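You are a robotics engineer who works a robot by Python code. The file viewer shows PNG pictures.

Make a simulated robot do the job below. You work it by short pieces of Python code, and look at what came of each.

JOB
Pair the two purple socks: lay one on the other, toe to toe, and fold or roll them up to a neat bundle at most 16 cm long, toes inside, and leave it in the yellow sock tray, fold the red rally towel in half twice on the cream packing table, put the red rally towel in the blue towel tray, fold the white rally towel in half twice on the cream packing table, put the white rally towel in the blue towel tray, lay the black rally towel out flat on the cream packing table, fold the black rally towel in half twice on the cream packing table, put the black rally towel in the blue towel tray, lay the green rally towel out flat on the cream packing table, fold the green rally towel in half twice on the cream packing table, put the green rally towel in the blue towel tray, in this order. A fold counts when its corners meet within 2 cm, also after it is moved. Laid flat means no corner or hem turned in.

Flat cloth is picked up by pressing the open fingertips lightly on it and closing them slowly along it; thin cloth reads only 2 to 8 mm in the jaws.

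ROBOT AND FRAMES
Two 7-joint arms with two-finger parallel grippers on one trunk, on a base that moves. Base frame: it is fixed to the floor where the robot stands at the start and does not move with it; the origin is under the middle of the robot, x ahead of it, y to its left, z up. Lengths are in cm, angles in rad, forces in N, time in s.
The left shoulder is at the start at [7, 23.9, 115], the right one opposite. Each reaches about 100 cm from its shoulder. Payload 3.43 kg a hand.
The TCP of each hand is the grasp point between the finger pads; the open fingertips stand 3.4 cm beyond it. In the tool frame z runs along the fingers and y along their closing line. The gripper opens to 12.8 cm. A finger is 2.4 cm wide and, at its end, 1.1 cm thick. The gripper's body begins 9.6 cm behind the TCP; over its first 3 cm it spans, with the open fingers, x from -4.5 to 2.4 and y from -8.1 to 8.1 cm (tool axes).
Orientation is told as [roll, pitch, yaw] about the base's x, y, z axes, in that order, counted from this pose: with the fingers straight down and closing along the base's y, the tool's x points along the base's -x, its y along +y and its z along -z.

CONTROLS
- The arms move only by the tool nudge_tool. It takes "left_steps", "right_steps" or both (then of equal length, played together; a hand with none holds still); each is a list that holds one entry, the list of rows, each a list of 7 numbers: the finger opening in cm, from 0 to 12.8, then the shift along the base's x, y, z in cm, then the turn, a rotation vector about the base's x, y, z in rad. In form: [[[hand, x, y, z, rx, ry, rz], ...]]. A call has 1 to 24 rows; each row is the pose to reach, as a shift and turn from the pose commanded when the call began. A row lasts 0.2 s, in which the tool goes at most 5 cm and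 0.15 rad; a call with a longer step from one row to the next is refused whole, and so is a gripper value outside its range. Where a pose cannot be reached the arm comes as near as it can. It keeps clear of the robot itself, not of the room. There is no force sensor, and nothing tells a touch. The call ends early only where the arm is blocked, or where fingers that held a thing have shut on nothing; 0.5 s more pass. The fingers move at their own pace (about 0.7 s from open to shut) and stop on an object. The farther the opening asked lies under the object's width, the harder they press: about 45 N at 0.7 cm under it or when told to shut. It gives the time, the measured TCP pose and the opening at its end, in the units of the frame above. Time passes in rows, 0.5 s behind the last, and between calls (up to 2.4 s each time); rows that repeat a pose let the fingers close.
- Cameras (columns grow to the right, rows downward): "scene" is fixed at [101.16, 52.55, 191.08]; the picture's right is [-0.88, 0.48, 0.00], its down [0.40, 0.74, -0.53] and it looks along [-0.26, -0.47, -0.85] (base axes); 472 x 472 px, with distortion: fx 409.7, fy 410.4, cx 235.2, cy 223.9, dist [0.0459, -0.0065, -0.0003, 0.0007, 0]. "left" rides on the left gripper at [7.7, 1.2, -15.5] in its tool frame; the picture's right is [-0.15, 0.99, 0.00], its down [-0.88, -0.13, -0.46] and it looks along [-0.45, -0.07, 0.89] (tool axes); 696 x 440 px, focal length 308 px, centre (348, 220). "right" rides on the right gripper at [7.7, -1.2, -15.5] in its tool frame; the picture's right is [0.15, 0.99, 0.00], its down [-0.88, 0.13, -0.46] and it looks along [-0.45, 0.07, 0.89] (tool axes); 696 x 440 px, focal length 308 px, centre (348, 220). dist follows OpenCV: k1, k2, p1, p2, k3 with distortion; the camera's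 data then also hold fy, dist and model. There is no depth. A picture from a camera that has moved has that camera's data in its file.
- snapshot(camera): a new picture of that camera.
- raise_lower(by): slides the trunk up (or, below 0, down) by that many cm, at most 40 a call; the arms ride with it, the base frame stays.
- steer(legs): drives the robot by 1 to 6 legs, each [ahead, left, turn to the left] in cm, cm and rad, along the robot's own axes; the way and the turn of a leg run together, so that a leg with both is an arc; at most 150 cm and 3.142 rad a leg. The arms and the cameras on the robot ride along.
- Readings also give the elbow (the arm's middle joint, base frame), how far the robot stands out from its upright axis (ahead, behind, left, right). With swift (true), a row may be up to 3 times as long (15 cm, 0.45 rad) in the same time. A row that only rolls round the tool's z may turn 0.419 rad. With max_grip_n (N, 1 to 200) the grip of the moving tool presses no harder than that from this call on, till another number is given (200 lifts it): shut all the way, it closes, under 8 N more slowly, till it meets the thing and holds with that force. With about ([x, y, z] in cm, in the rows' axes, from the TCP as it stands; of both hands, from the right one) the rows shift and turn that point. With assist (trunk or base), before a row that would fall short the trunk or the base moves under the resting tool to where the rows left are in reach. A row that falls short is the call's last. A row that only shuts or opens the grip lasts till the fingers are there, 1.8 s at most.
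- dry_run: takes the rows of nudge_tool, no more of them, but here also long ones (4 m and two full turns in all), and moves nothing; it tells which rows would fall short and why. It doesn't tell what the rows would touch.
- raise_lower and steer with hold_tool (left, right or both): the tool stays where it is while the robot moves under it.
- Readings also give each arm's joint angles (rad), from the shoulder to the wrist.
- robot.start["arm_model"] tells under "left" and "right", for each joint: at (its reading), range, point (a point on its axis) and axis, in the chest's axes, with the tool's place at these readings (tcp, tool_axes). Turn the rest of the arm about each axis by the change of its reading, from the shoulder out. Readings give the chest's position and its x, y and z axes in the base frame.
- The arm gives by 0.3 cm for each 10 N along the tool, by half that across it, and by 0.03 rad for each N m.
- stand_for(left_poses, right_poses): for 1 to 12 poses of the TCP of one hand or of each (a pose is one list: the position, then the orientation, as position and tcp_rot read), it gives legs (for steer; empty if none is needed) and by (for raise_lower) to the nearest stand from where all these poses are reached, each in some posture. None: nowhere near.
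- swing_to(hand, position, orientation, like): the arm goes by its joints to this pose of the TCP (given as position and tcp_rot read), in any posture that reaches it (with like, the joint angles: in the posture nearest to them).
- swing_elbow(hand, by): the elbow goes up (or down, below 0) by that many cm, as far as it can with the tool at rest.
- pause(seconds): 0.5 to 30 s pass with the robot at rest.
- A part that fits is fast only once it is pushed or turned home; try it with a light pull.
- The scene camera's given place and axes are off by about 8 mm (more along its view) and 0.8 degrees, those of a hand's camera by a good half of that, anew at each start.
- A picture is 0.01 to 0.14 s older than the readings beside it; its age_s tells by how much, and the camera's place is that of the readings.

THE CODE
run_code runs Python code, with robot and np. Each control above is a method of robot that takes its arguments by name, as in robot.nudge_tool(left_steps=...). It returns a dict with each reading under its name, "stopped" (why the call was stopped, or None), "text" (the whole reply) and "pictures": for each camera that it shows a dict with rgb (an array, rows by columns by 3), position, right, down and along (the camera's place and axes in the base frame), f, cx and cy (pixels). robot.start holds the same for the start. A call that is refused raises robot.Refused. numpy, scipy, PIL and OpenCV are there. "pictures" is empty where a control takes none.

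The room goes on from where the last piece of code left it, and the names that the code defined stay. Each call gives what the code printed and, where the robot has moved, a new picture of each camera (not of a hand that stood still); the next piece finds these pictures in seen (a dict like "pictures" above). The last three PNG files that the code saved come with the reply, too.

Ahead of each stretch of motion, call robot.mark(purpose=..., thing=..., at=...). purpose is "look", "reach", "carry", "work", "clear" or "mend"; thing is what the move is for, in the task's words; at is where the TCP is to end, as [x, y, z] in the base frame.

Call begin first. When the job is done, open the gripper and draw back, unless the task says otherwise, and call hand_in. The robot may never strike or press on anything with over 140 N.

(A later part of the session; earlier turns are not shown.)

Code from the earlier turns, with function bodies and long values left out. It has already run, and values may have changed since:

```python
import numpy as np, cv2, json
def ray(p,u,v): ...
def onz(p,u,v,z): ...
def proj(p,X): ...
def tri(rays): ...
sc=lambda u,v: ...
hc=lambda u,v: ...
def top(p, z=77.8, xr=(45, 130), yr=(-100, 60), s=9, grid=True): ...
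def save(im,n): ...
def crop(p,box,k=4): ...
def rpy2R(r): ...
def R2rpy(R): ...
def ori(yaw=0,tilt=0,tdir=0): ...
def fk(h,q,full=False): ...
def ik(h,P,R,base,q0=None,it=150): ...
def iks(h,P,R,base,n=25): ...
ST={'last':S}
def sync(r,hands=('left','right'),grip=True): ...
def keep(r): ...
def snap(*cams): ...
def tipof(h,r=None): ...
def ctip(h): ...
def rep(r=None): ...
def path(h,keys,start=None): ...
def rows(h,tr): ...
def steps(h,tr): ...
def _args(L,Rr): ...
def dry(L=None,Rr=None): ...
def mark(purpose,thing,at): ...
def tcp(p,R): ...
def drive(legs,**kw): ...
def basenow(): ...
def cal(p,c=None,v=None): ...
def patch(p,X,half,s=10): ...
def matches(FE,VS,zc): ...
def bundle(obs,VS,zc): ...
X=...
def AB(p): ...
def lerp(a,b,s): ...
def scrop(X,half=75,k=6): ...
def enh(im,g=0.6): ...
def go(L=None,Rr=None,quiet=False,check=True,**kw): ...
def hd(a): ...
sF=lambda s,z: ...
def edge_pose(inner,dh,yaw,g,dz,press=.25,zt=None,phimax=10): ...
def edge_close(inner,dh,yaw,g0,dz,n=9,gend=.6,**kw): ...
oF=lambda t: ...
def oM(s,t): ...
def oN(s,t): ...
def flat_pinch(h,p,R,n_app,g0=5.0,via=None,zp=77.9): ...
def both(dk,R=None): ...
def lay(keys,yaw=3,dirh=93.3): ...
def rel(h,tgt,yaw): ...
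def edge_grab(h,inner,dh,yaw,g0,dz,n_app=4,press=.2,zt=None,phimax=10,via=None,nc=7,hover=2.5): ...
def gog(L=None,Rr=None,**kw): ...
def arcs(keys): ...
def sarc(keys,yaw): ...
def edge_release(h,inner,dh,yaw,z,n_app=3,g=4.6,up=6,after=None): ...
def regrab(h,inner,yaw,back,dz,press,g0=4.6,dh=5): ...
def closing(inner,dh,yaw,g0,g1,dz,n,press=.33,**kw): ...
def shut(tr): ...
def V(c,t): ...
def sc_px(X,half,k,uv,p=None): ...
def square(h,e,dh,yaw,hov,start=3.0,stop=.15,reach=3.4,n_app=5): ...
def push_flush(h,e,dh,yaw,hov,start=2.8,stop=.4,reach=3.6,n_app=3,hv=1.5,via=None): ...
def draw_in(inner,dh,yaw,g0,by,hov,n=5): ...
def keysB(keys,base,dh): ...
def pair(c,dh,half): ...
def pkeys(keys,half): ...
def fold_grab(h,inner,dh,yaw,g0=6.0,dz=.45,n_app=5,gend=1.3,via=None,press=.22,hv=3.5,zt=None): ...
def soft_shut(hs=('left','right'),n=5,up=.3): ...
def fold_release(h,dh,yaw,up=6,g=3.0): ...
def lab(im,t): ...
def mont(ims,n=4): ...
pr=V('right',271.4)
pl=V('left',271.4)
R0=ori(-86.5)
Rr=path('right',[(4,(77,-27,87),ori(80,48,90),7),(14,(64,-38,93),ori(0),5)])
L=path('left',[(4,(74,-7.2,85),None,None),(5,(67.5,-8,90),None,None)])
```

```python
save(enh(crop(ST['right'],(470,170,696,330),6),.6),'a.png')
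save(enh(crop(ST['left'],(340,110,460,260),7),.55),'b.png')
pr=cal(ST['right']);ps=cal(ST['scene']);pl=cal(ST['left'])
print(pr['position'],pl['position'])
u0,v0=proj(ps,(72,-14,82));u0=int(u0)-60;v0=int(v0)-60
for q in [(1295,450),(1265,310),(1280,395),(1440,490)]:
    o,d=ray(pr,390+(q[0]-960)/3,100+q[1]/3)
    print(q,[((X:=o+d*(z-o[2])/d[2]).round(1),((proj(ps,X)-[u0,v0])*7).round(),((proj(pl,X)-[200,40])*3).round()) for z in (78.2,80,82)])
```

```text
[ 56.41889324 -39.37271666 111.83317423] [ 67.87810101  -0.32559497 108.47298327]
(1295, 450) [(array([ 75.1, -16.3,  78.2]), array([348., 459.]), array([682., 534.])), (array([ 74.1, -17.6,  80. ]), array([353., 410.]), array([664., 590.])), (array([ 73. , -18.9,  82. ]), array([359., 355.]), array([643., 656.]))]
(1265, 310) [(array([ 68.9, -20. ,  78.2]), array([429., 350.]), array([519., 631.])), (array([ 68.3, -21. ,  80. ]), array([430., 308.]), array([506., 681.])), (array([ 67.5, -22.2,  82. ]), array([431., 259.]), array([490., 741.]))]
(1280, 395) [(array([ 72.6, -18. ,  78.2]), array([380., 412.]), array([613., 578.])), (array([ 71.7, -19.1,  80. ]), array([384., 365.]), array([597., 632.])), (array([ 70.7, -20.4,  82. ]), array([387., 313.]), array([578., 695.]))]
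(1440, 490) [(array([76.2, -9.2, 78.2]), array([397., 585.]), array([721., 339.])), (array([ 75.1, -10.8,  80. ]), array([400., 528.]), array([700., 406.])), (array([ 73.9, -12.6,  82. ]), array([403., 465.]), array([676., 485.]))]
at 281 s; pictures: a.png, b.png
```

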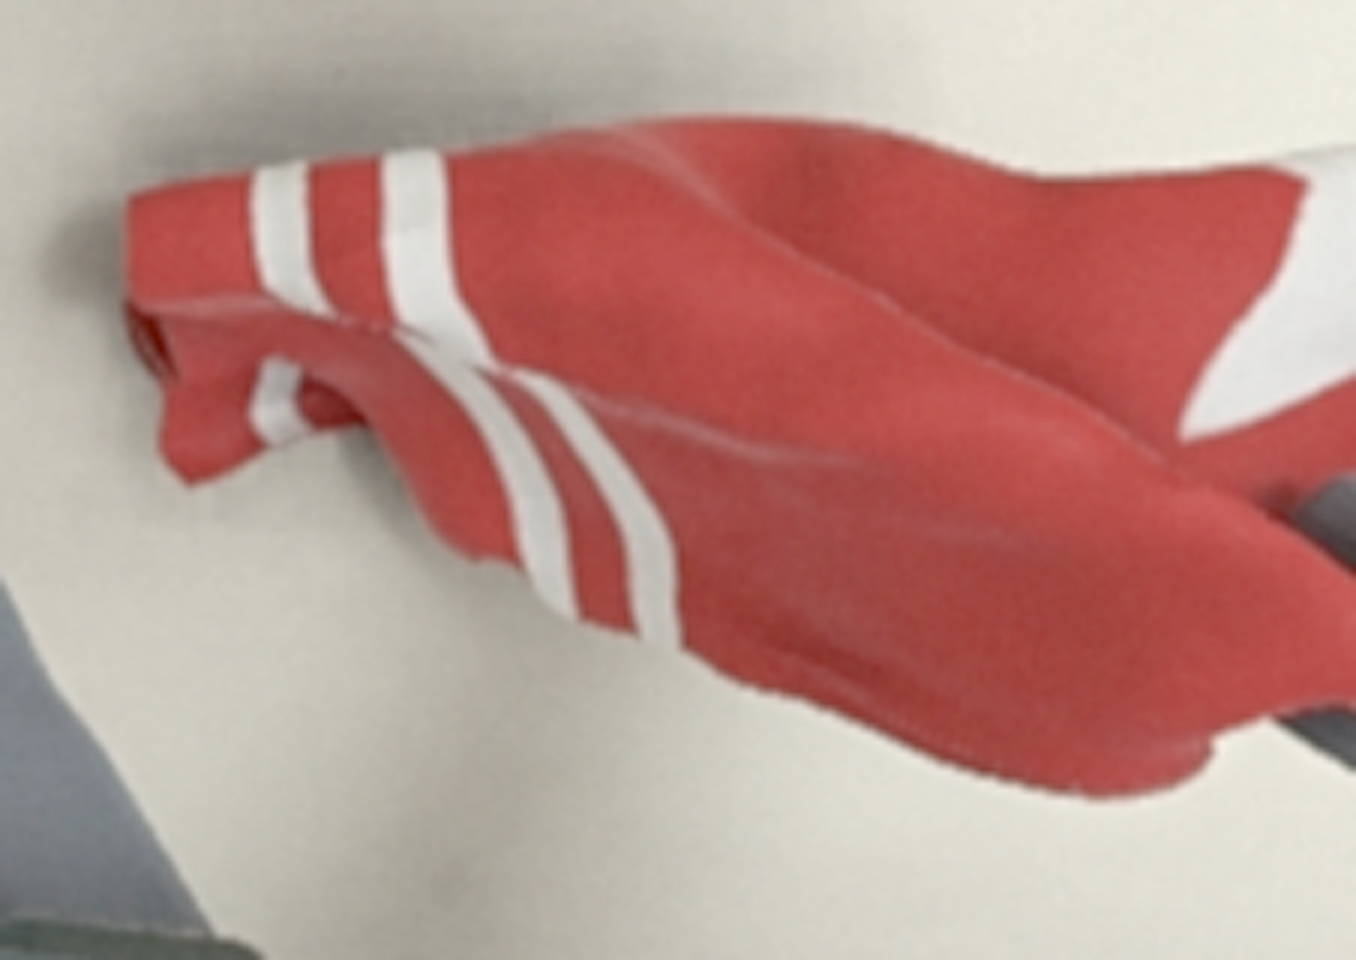

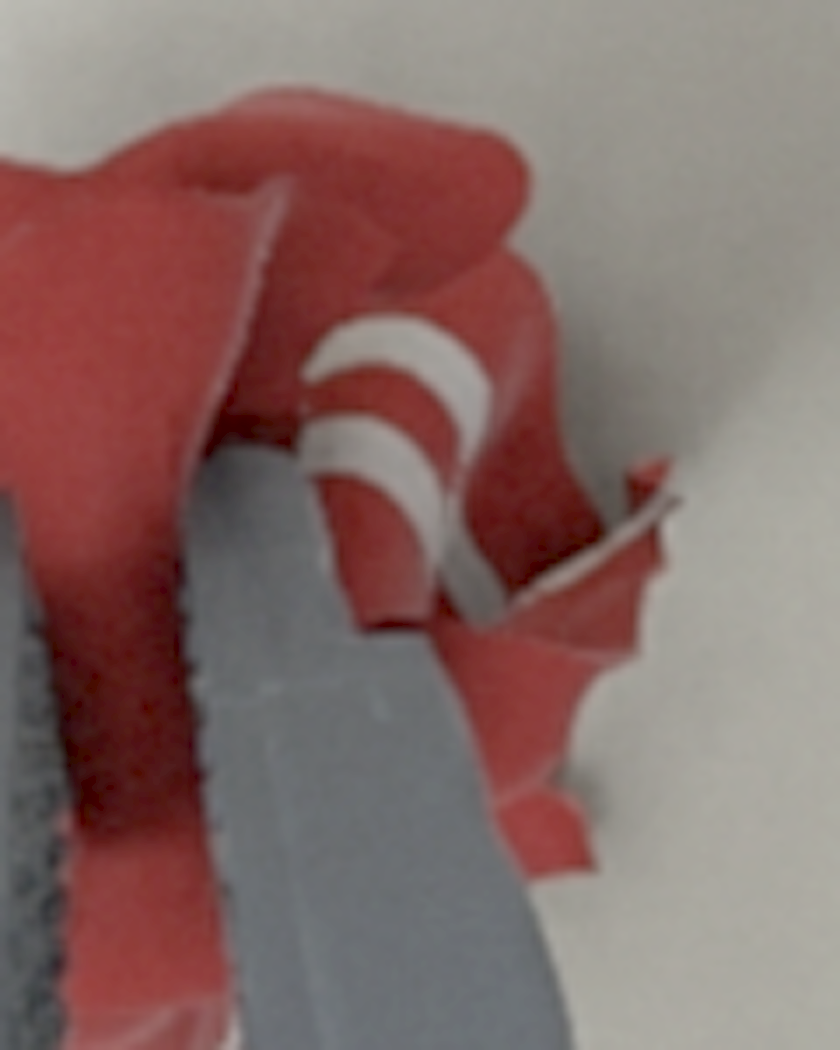

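```python
snap();rep()
ps=cal(ST['scene']);pr=cal(ST['right']);pl=cal(ST['left'])
u0,v0=proj(ps,(72,-14,82));u0=int(u0)-60;v0=int(v0)-60
rs=lambda a,b:ray(ps,u0+a/7,v0+b/7)
rr=lambda a,b:ray(pr,470+a/6,170+b/6)
rl=lambda a,b:ray(pl,340+a/7,110+b/7)
print('lobe',tri([rs(358,430),rr(190,485),rl(595,868)]))
print('C1',tri([rs(408,535),rr(480,560),rl(668,460)]))
print('C1b',tri([rs(408,535),rl(668,460)]))
save(enh(scrop((72,-14,82),40,11)),'a.png')
```

```text
t 280.4 stopped None base [18.73, -25.32, -0.004] chest z 114.83
  left tip [67.52 -7.89 89.92] err [ 0.03  0.12 -0.08] [-0.003  0.003 -0.001] grip 1.17 q [ 1.79  0.73 -1.78  2.18  1.67 -1.43 -0.08] elb [59.3, 24.8, 121.5]
  right tip [ 63.96 -37.97  92.97] err [-0.05  0.02 -0.03] [ 0.002 -0.002  0.002] grip 5.1 q [ 1.91  0.61 -1.81  2.25  1.75 -1.37  1.59] elb [60.8, -71.2, 126.3]
lobe (array([ 74.40930703, -17.13484547,  79.57844647]), [0.4, 0.08, 0.34])
C1 (array([ 75.12392711, -10.61772208,  79.92343843]), [0.34, 0.08, 0.27])
C1b (array([ 75.08997416, -10.40278858,  80.33643271]), [0.29, 0.29])
at 281 s; pictures: a.png
```

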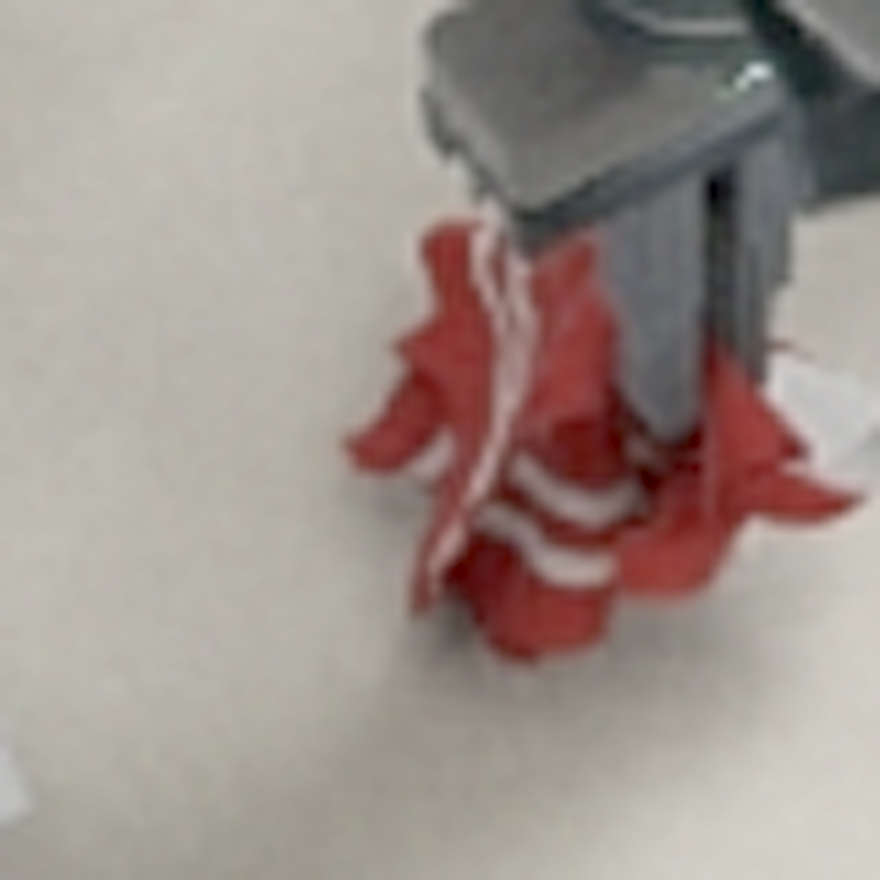

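```python
mark('mend','red rally towel',(66,-4.5,82.5))
L=path('left',[(6,(66,-4.5,82.5),None,None),(3,(66,-4.5,82.8),None,4.0),(4,(67.5,-6,89),None,4.5),(11,(75,-14,89),ori(0),4.5)])
print(steps('left',L))
go(L,None,max_grip_n=20)
snap()
save(enh(top(cal(ST['left']),79,xr=(55,88),yr=(-30,6),s=28),.7),'a.png')
save(enh(top(cal(ST['right']),79,xr=(55,88),yr=(-30,6),s=28),.7),'b.png')
save(enh(scrop((70,-12,80),45,10)),'c.png')
```

```text
(np.float64(2.29), 0.137)
t 286.1 stopped None base [18.73, -25.32, -0.004] chest z 114.92
  left tip [ 75.03 -14.01  88.94] err [ 0.05  0.   -0.06] [-0.002  0.005  0.003] grip 4.47 q [ 1.78  0.53 -1.82  1.9   1.7  -1.38  1.34] elb [63.8, 17.5, 122.3]
  right tip [ 63.96 -38.02  92.95] err [-0.05 -0.03 -0.05] [ 0.002 -0.002  0.003] grip 5.1 q [ 1.92  0.6  -1.82  2.25  1.76 -1.36  1.59] elb [60.7, -71.1, 126.7]
at 286 s; pictures: scene, left, a.png, b.png, c.png
```

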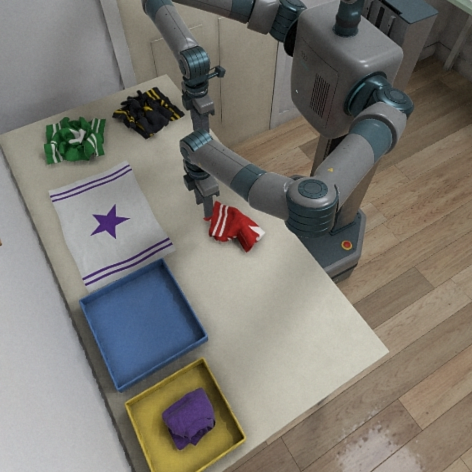

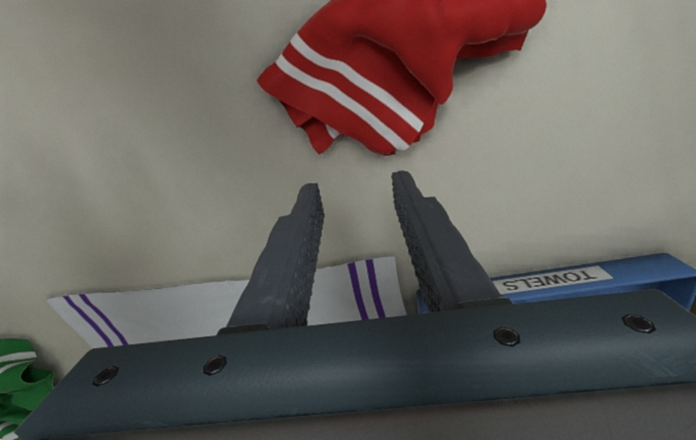

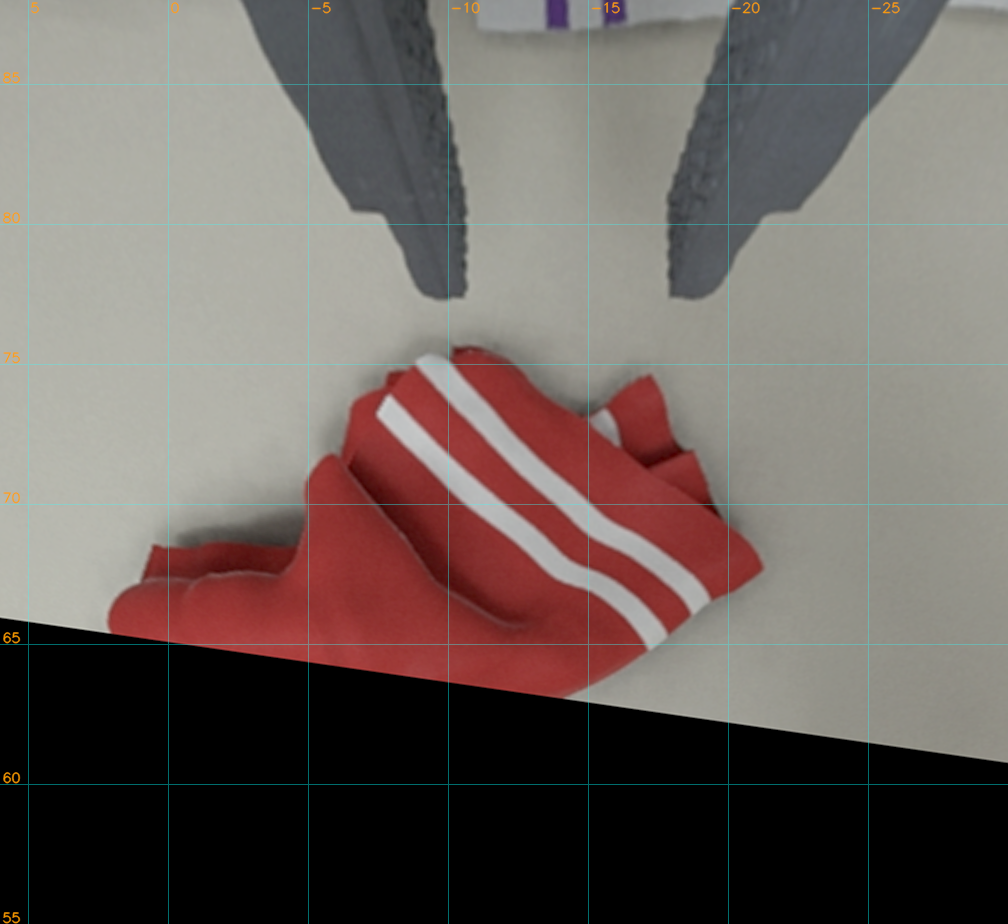

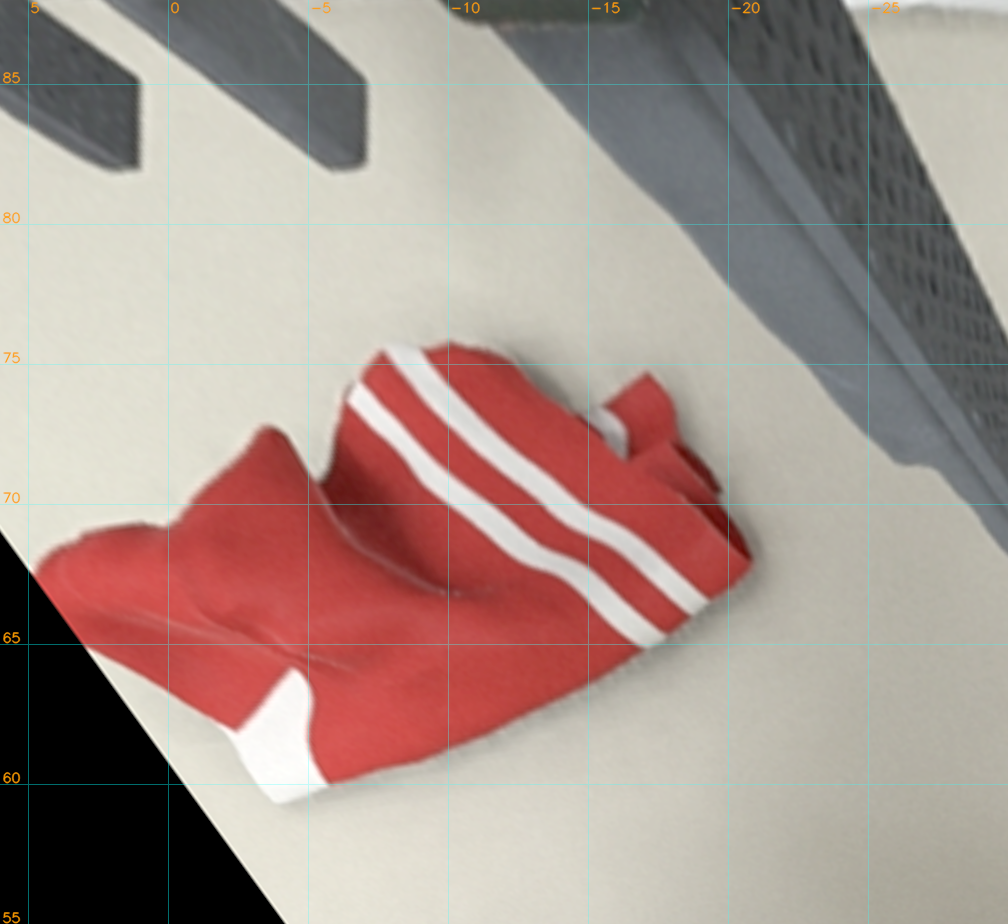

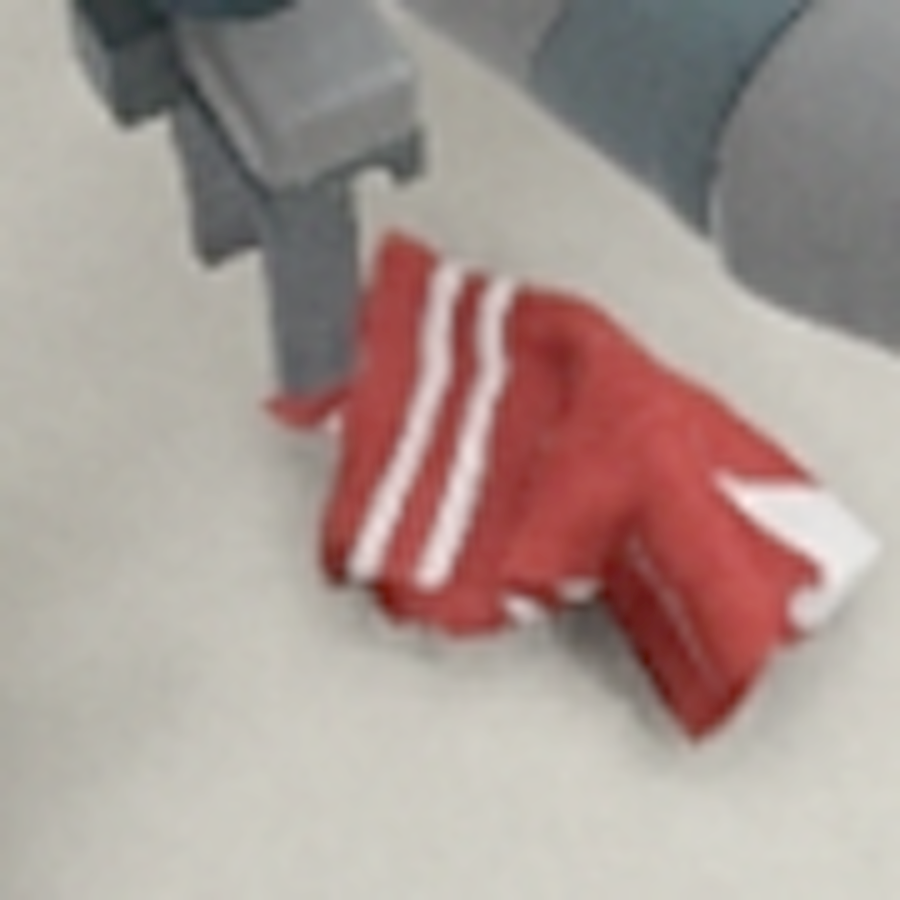

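```python
mark('mend','red rally towel',(73.9,-17,81.3))
R0=ori(-30)
L=path('left',[(6,(73.9,-17.0,81.5),R0,3.6),(4,(73.9,-17.0,78.05),None,None),(5,(73.9,-17.0,77.95),None,0.7),(2,(73.9,-17.0,77.96),None,0.0),(3,(74.2,-17.2,80.5),None,0.0)])
go(L,None,max_grip_n=20)
snap()
save(np.hstack([enh(crop(ST['left'],(220,40,480,300),3)),enh(crop(ST['right'],(436,140,696,400),3))]),'a.png')
```

```text
t 292.3 stopped None base [18.73, -25.33, -0.004] chest z 114.54
  left tip [ 74.18 -17.18  80.4 ] err [ 0.    0.02 -0.1 ] [ 0.     0.004 -0.001] grip 0.21 q [ 1.66  0.45 -1.88  1.88  1.56 -1.29  0.9 ] elb [65.8, 14.4, 117.0]
  right tip [ 63.96 -38.01  92.98] err [-0.05 -0.02 -0.02] [ 0.002 -0.004  0.003] grip 5.1 q [ 1.92  0.61 -1.82  2.25  1.76 -1.36  1.58] elb [60.6, -71.2, 126.6]
at 292 s; pictures: scene, left, a.png
```

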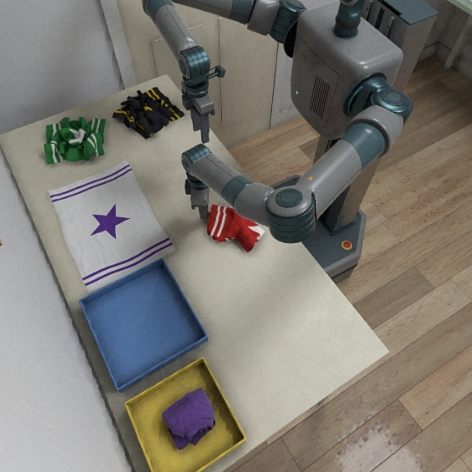

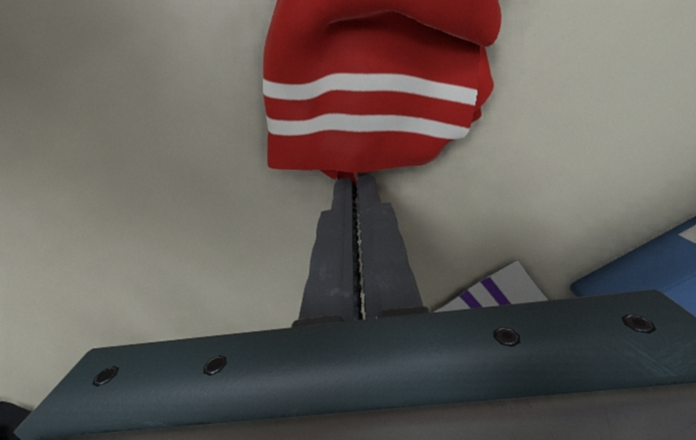

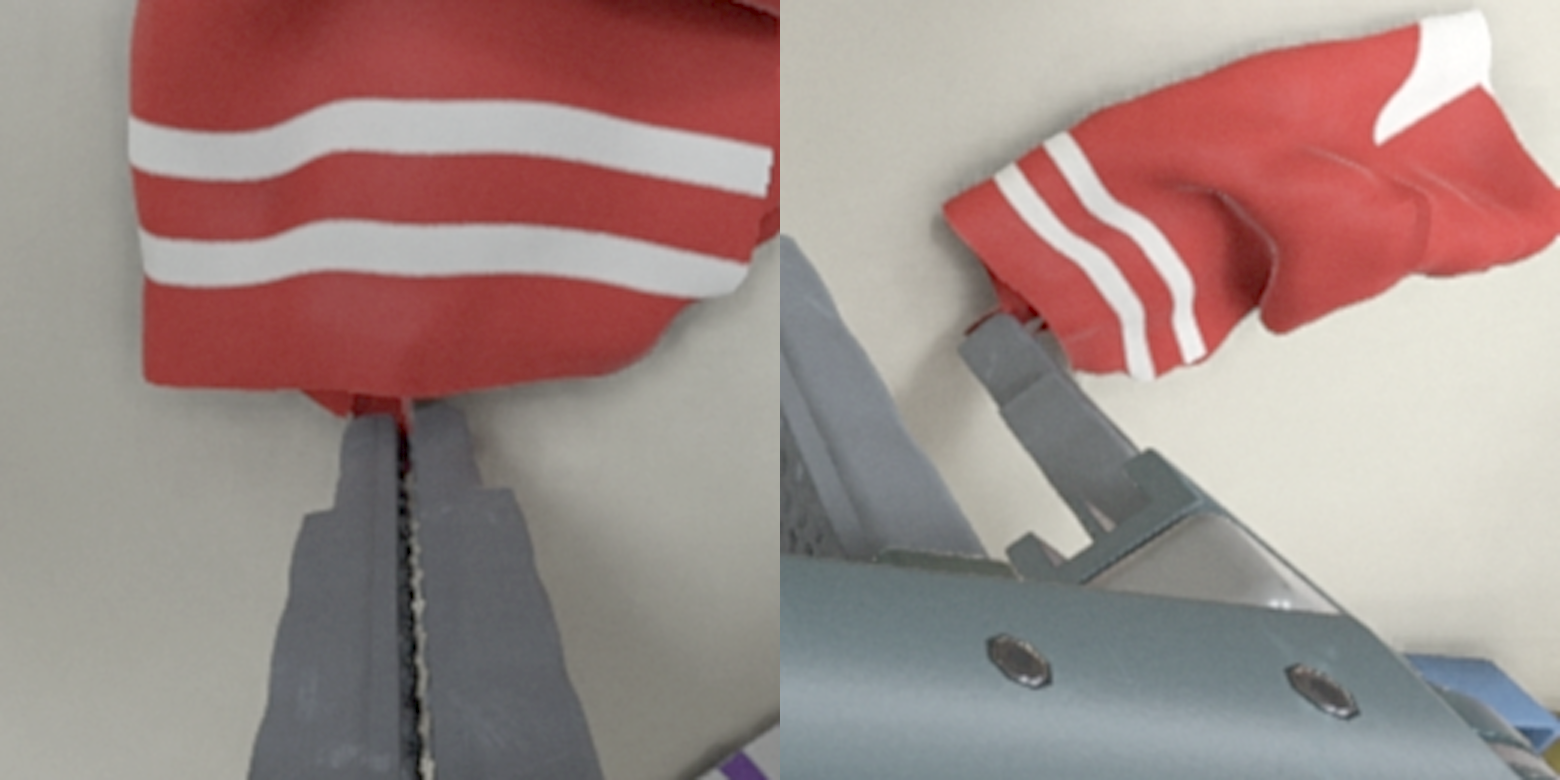

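```python
mark('mend','red rally towel',(72,-10,133))
L=path('left',[(6,(74,-15,92),ori(-30,12,-30),None),(13,(75,-12,131),ori(-30,52,-30),None)])
print(steps('left',L))
go(L,None,max_grip_n=20)
snap()
save(enh(scrop((72,-12,108),90,5)),'a.png')
save(enh(ST['right']['rgb']),'b.png')
```

```text
(np.float64(3.55), 0.054)
t 297.3 stopped None base [18.73, -25.32, -0.004] chest z 114.82
  left tip [ 75.01 -11.93 130.89] err [ 0.02  0.08 -0.1 ] [ 0.003  0.    -0.005] grip 0.21 q [ 2.26  0.86 -1.4   2.09  1.66 -1.3   0.86] elb [48.9, 29.0, 134.7]
  right tip [ 63.94 -37.94  92.98] err [-0.07  0.05 -0.02] [ 0.002 -0.004  0.003] grip 5.1 q [ 1.92  0.61 -1.82  2.25  1.76 -1.36  1.58] elb [60.7, -71.1, 126.6]
at 299 s; pictures: scene, left, a.png, b.png
```

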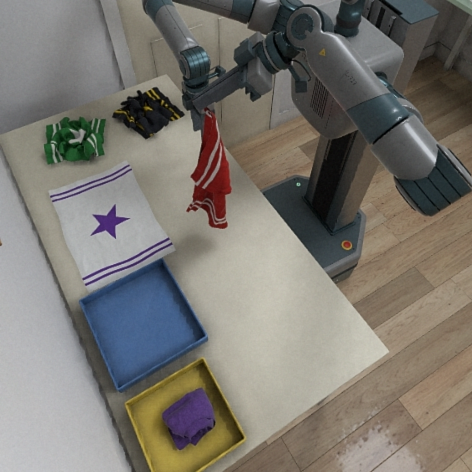

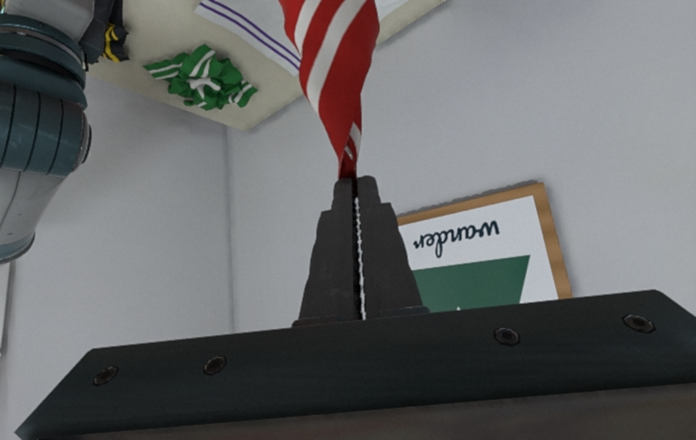

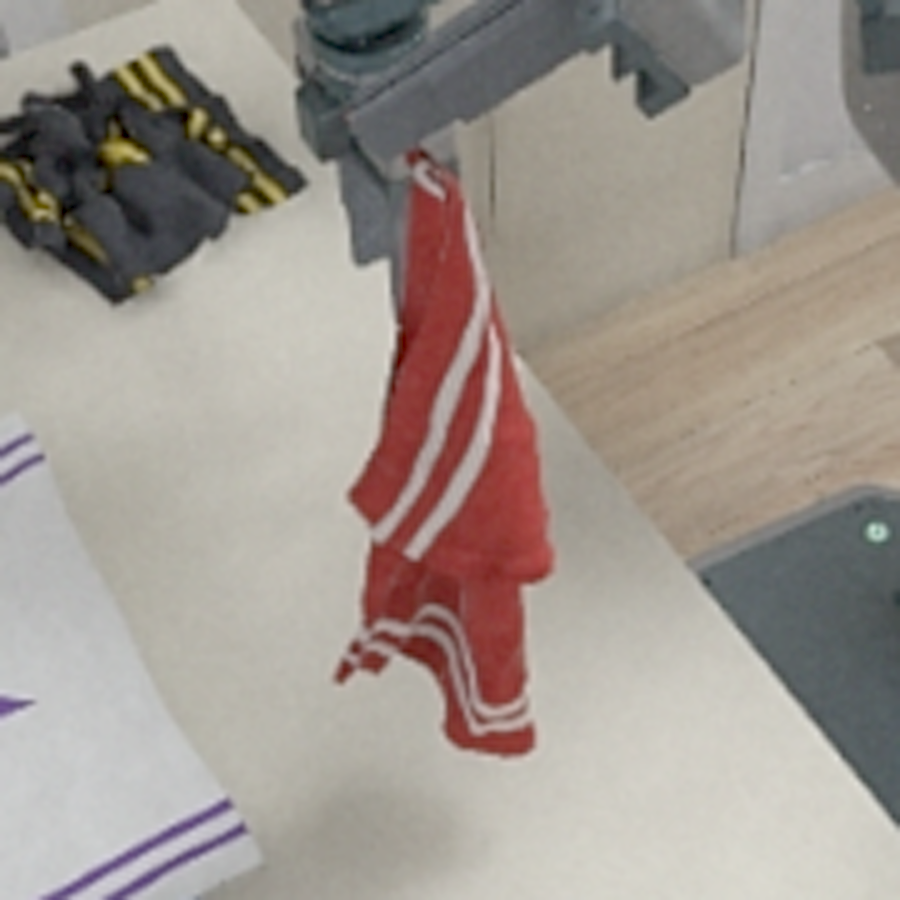

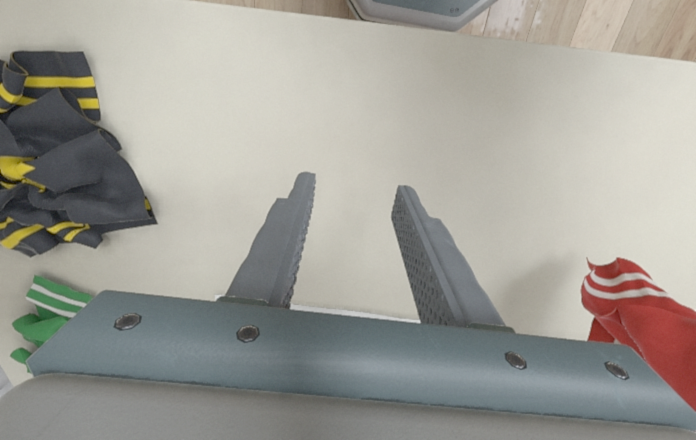

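```python
save(enh(crop(ST['left'],(250,0,430,200),6),.55),'a.png')
ps=cal(ST['scene'])
u0,v0=proj(ps,(72,-12,108));u0=int(u0)-90;v0=int(v0)-90
save(enh(crop(ST['scene'],(u0+55,v0+20,u0+125,v0+160),10),.6),'b.png')
save(enh(crop(ST['right'],(556,240,696,420),6),.6),'c.png')
G=ctip('left')
for q in [(350,497),(340,682),(533,745),(553,570),(415,155)]:
    o,d=ray(ps,u0+q[0]/5,v0+q[1]/5)
    print(q,[((X:=o+d*(z-o[2])/d[2]).round(1),round(np.linalg.norm(X-G),1)) for z in ((131,128) if q[1]<200 else (106,104,102) if q[1]<600 else (92,88,84,80))])
```

```text
(350, 497) [(array([ 77.4, -13.5, 106. ]), np.float64(25.2)), (array([ 76.8, -15. , 104. ]), np.float64(27.2)), (array([ 76.3, -16.5, 102. ]), np.float64(29.4))]
(340, 682) [(array([ 80. , -12.1,  92. ]), np.float64(39.3)), (array([ 79.1, -14.7,  88. ]), np.float64(43.3)), (array([ 78.3, -17.3,  84. ]), np.float64(47.4)), (array([ 77.4, -19.9,  80. ]), np.float64(51.7))]
(533, 745) [(array([72.2, -2.9, 92. ]), np.float64(40.1)), (array([71. , -5.2, 88. ]), np.float64(43.7)), (array([69.9, -7.4, 84. ]), np.float64(47.5)), (array([68.7, -9.6, 80. ]), np.float64(51.4))]
(553, 570) [(array([ 70.3,  -4.1, 106. ]), np.float64(26.7)), (array([ 69.5,  -5.4, 104. ]), np.float64(28.3)), (array([ 68.8,  -6.7, 102. ]), np.float64(30.1))]
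(415, 155) [(array([ 73.9,  -9.5, 131. ]), np.float64(2.8)), (array([ 72.6, -12.5, 128. ]), np.float64(3.9))]
at 299 s; pictures: a.png, b.png, c.png
```

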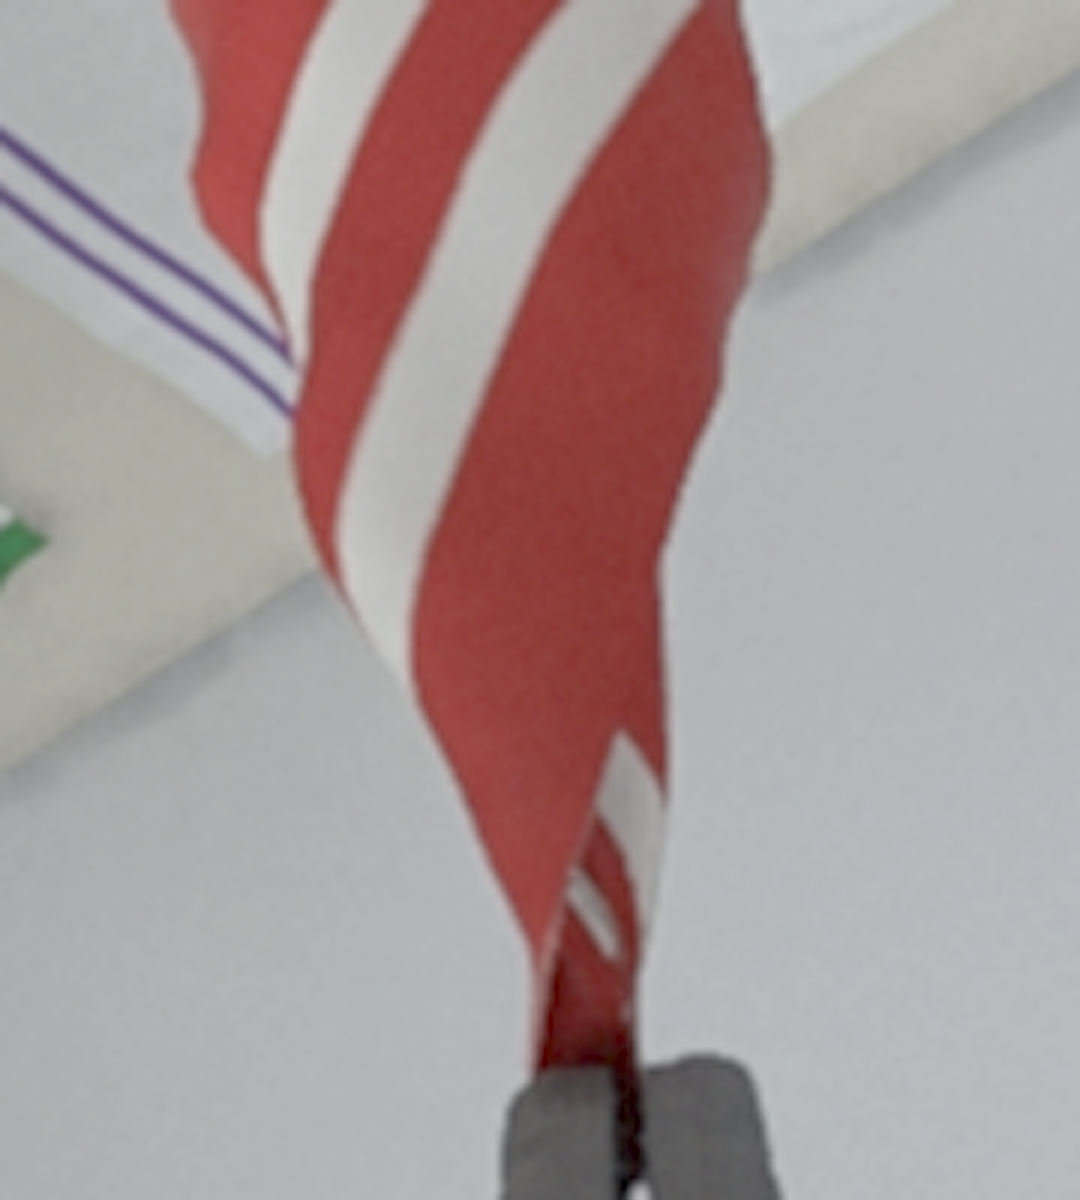

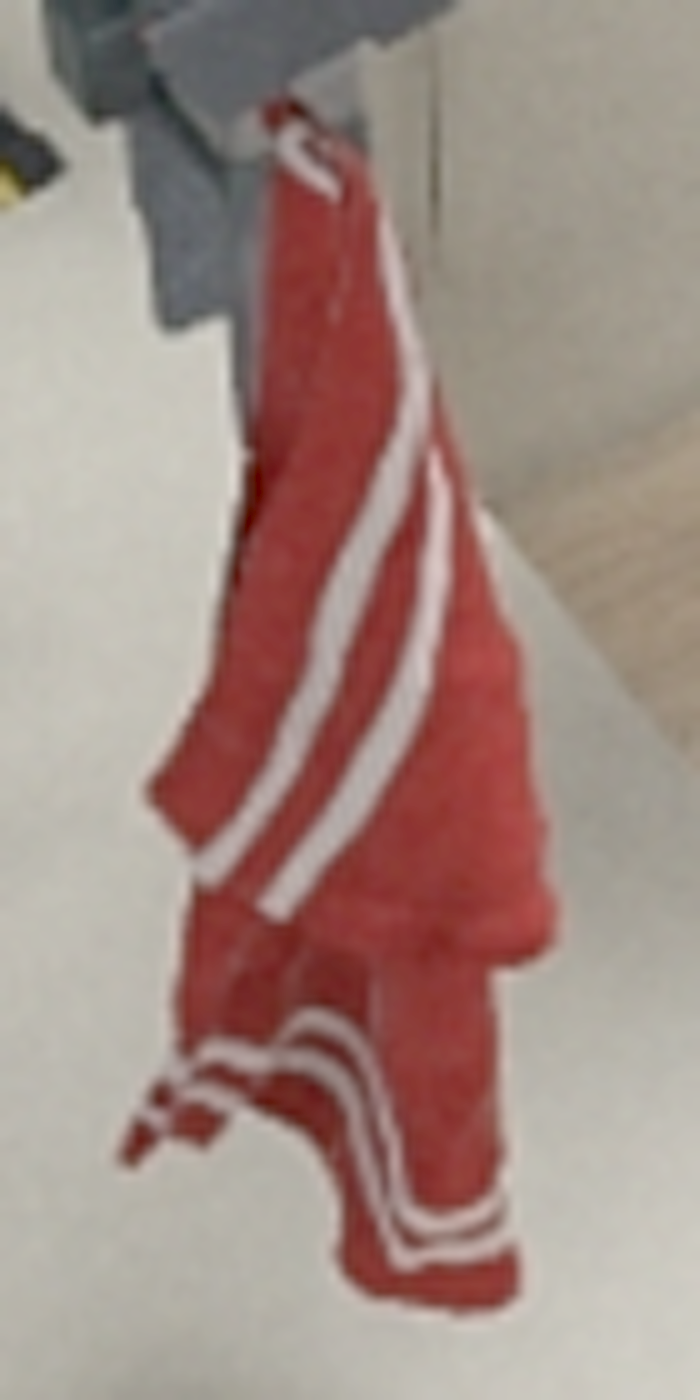

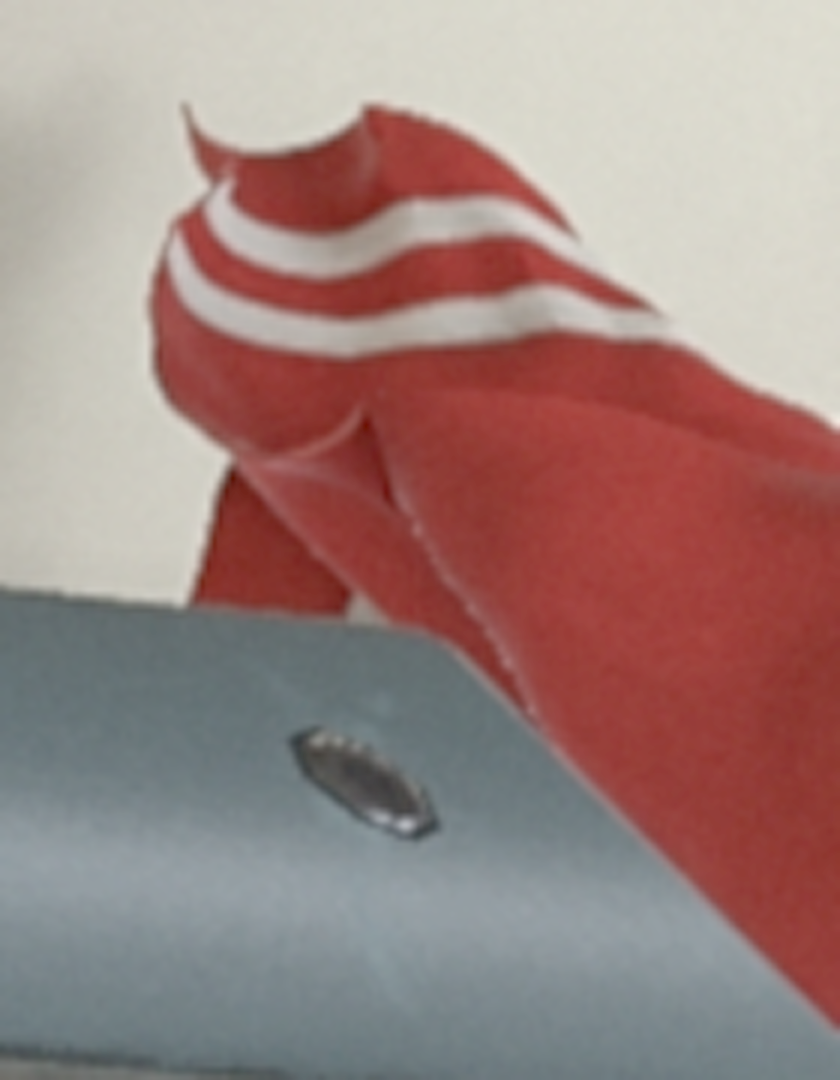

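```python
pr=cal(ST['right'])
for q in [(340,682),(380,668)]:
    print(q,tri([ray(ps,u0+q[0]/5,v0+q[1]/5),ray(pr,556+185/6,240+105/6)]))
mark('mend','red rally towel',(82.5,-29,96))
Rr=path('right',[(17,(82,-26,94),ori(105,55,105),6)])
print(steps('right',Rr))
go(None,Rr)
snap()
save(np.rot90(enh(cv2.resize(ST['right']['rgb'],None,fx=2,fy=2,interpolation=cv2.INTER_CUBIC),.7),2).copy(),'a.png')
save(enh(crop(ST['scene'],(u0+30,v0+20,u0+140,v0+170),8),.6),'b.png')
```

```text
(340, 682) (array([ 74.69359083, -14.10366538,  85.85061806]), [4.45, 4.45])
(380, 668) (array([ 73.27399608, -14.16417898,  86.2278863 ]), [3.21, 3.21])
(np.float64(1.41), 0.118)
t 304.6 stopped None base [18.73, -25.32, -0.004] chest z 114.82
  left tip [ 75.01 -11.95 130.89] err [ 0.02  0.06 -0.1 ] [ 0.003  0.002 -0.006] grip 0.21 q [ 2.28  0.87 -1.42  2.09  1.67 -1.28  0.86] elb [48.6, 29.1, 135.0]
  right tip [ 82.06 -26.02  93.93] err [ 0.06 -0.03 -0.08] [ 0.001  0.006 -0.005] grip 6.0 q [ 1.34  0.58 -1.32  1.45  2.21 -1.17 -1.13] elb [62.4, -70.1, 107.1]
at 305 s; pictures: scene, right, a.png, b.png
```

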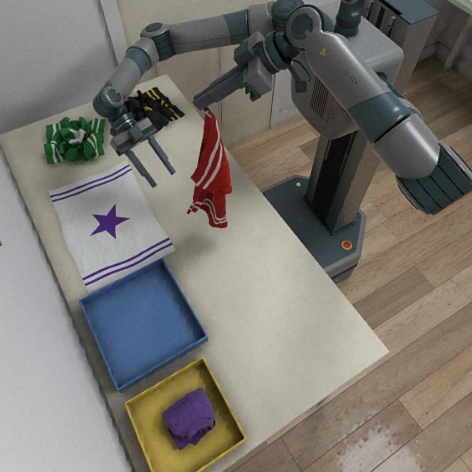

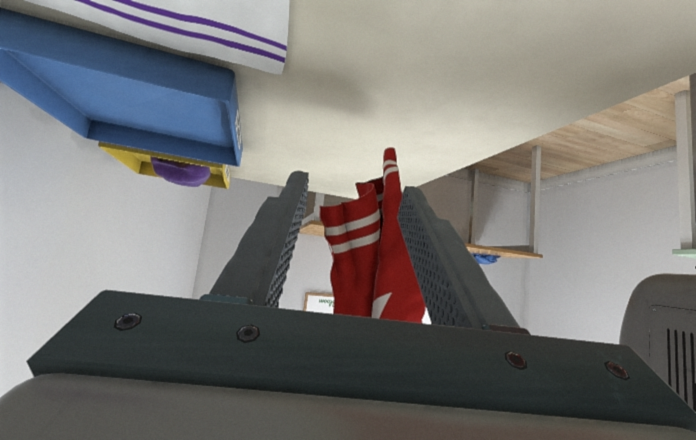

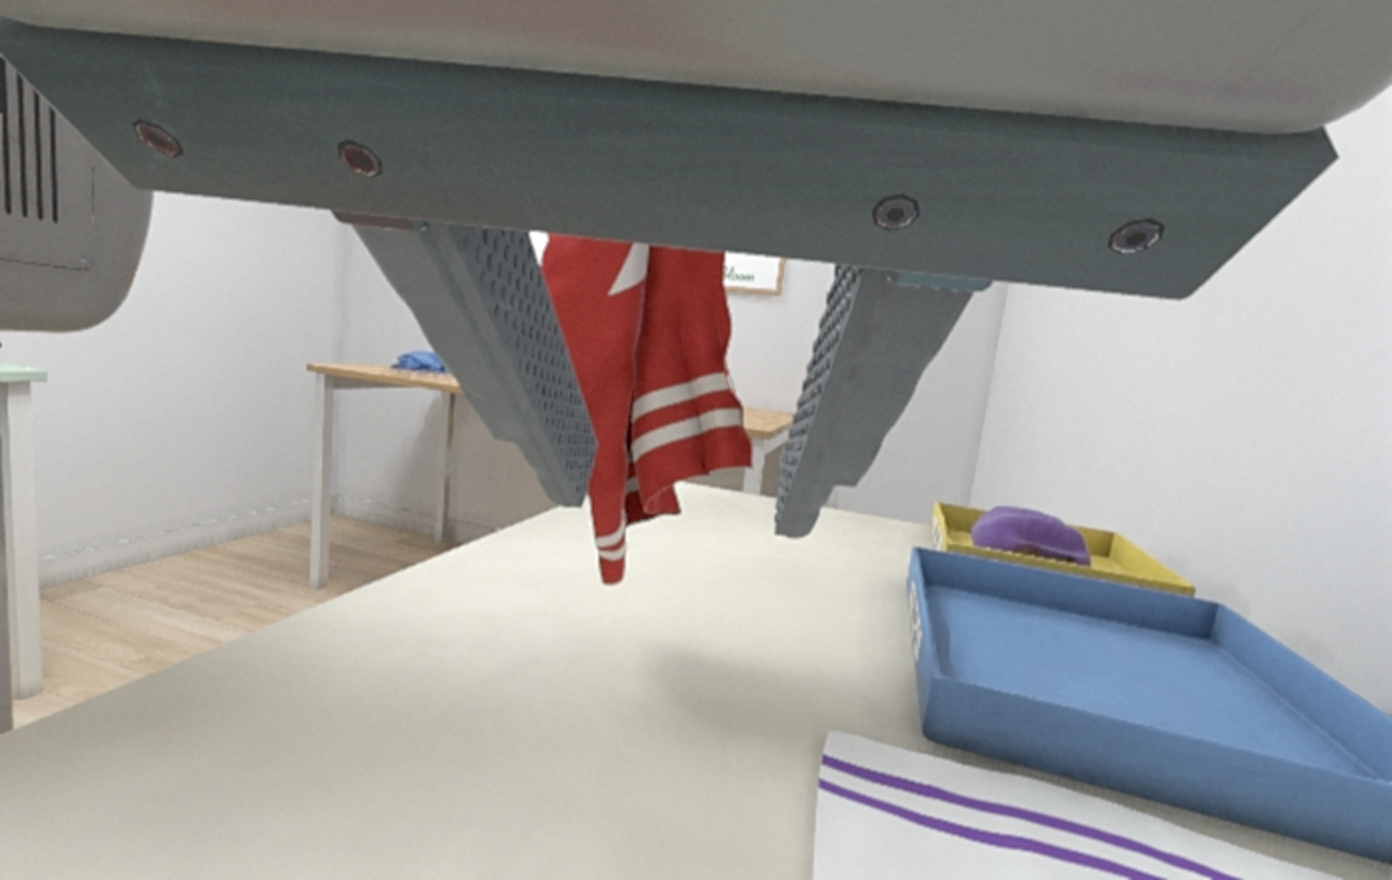

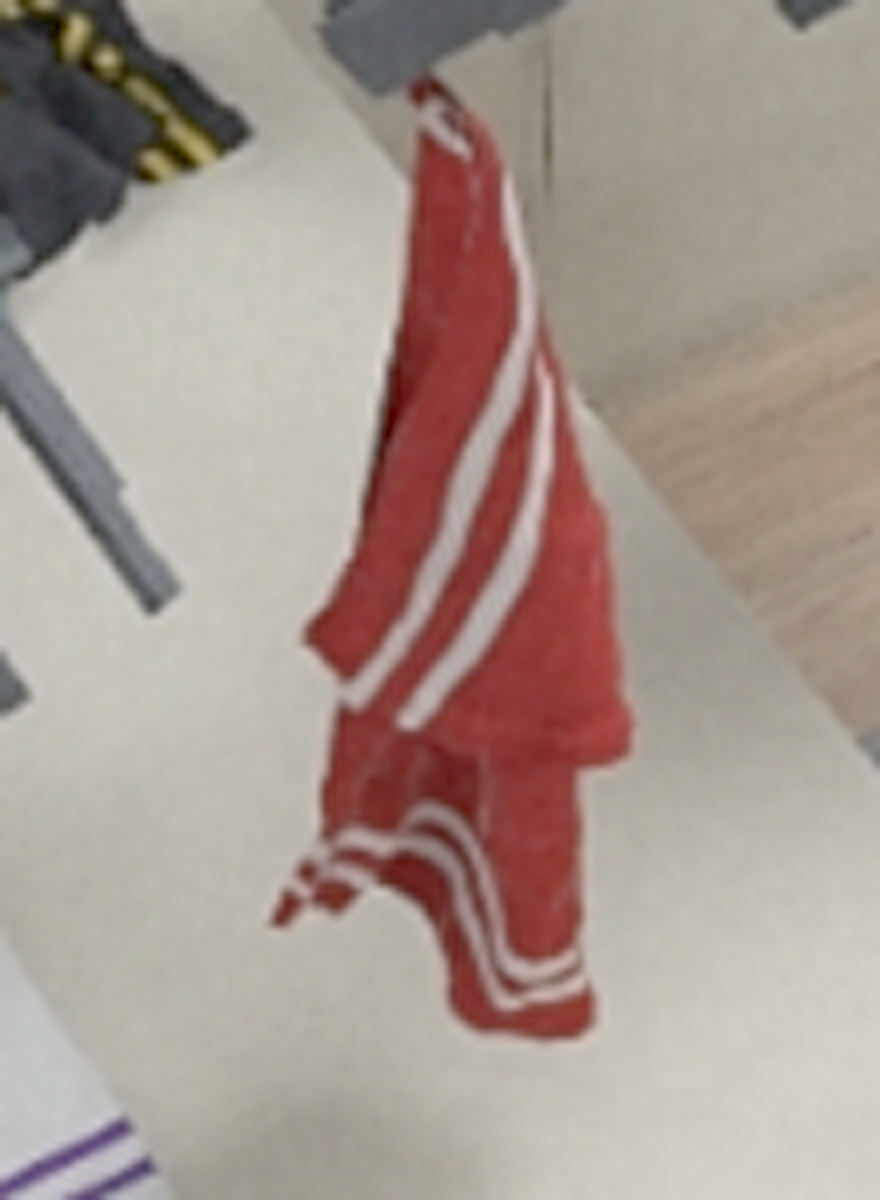

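```python
pr=cal(ST['right']);ps=cal(ST['scene'])
r2=lambda a,b:ray(pr,695.5-a/2,439.5-b/2)
s2=lambda a,b:ray(ps,u0+30+a/8-.44,v0+20+b/8-.44)
print('C3',tri([r2(751,466),s2(273,925)]))
print('stripe1 end',tri([r2(741,416),s2(285,885)]))
print('stripe2 end',tri([r2(728,380),s2(305,857)]))
print('hem low',tri([r2(648,514),s2(335,912)]))
print('hem kink',tri([r2(712,468),s2(305,905)]))
print('low',tri([r2(612,582),ray(V('right',297.3),556+185/6,240+105/6)]))
save(np.rot90(enh(crop(ST['right'],(300,130,440,330),6),.55),2).copy(),'a.png')
```

```text
C3 (array([ 80.99204144, -12.60031068,  92.86242348]), [0.08, 0.08])
stripe1 end (array([ 80.21637103, -12.36981516,  95.38651877]), [0.27, 0.27])
stripe2 end (array([ 79.30630795, -12.029754  ,  97.14568277]), [0.44, 0.44])
hem low (array([ 77.10900712, -14.74793036,  89.42154337]), [1.01, 1.01])
hem kink (array([ 79.25775112, -13.23675227,  92.42643863]), [0.34, 0.34])
low (array([71.97850445, -9.76086445, 83.18530027]), [0.08, 0.08])
at 305 s; pictures: a.png
```

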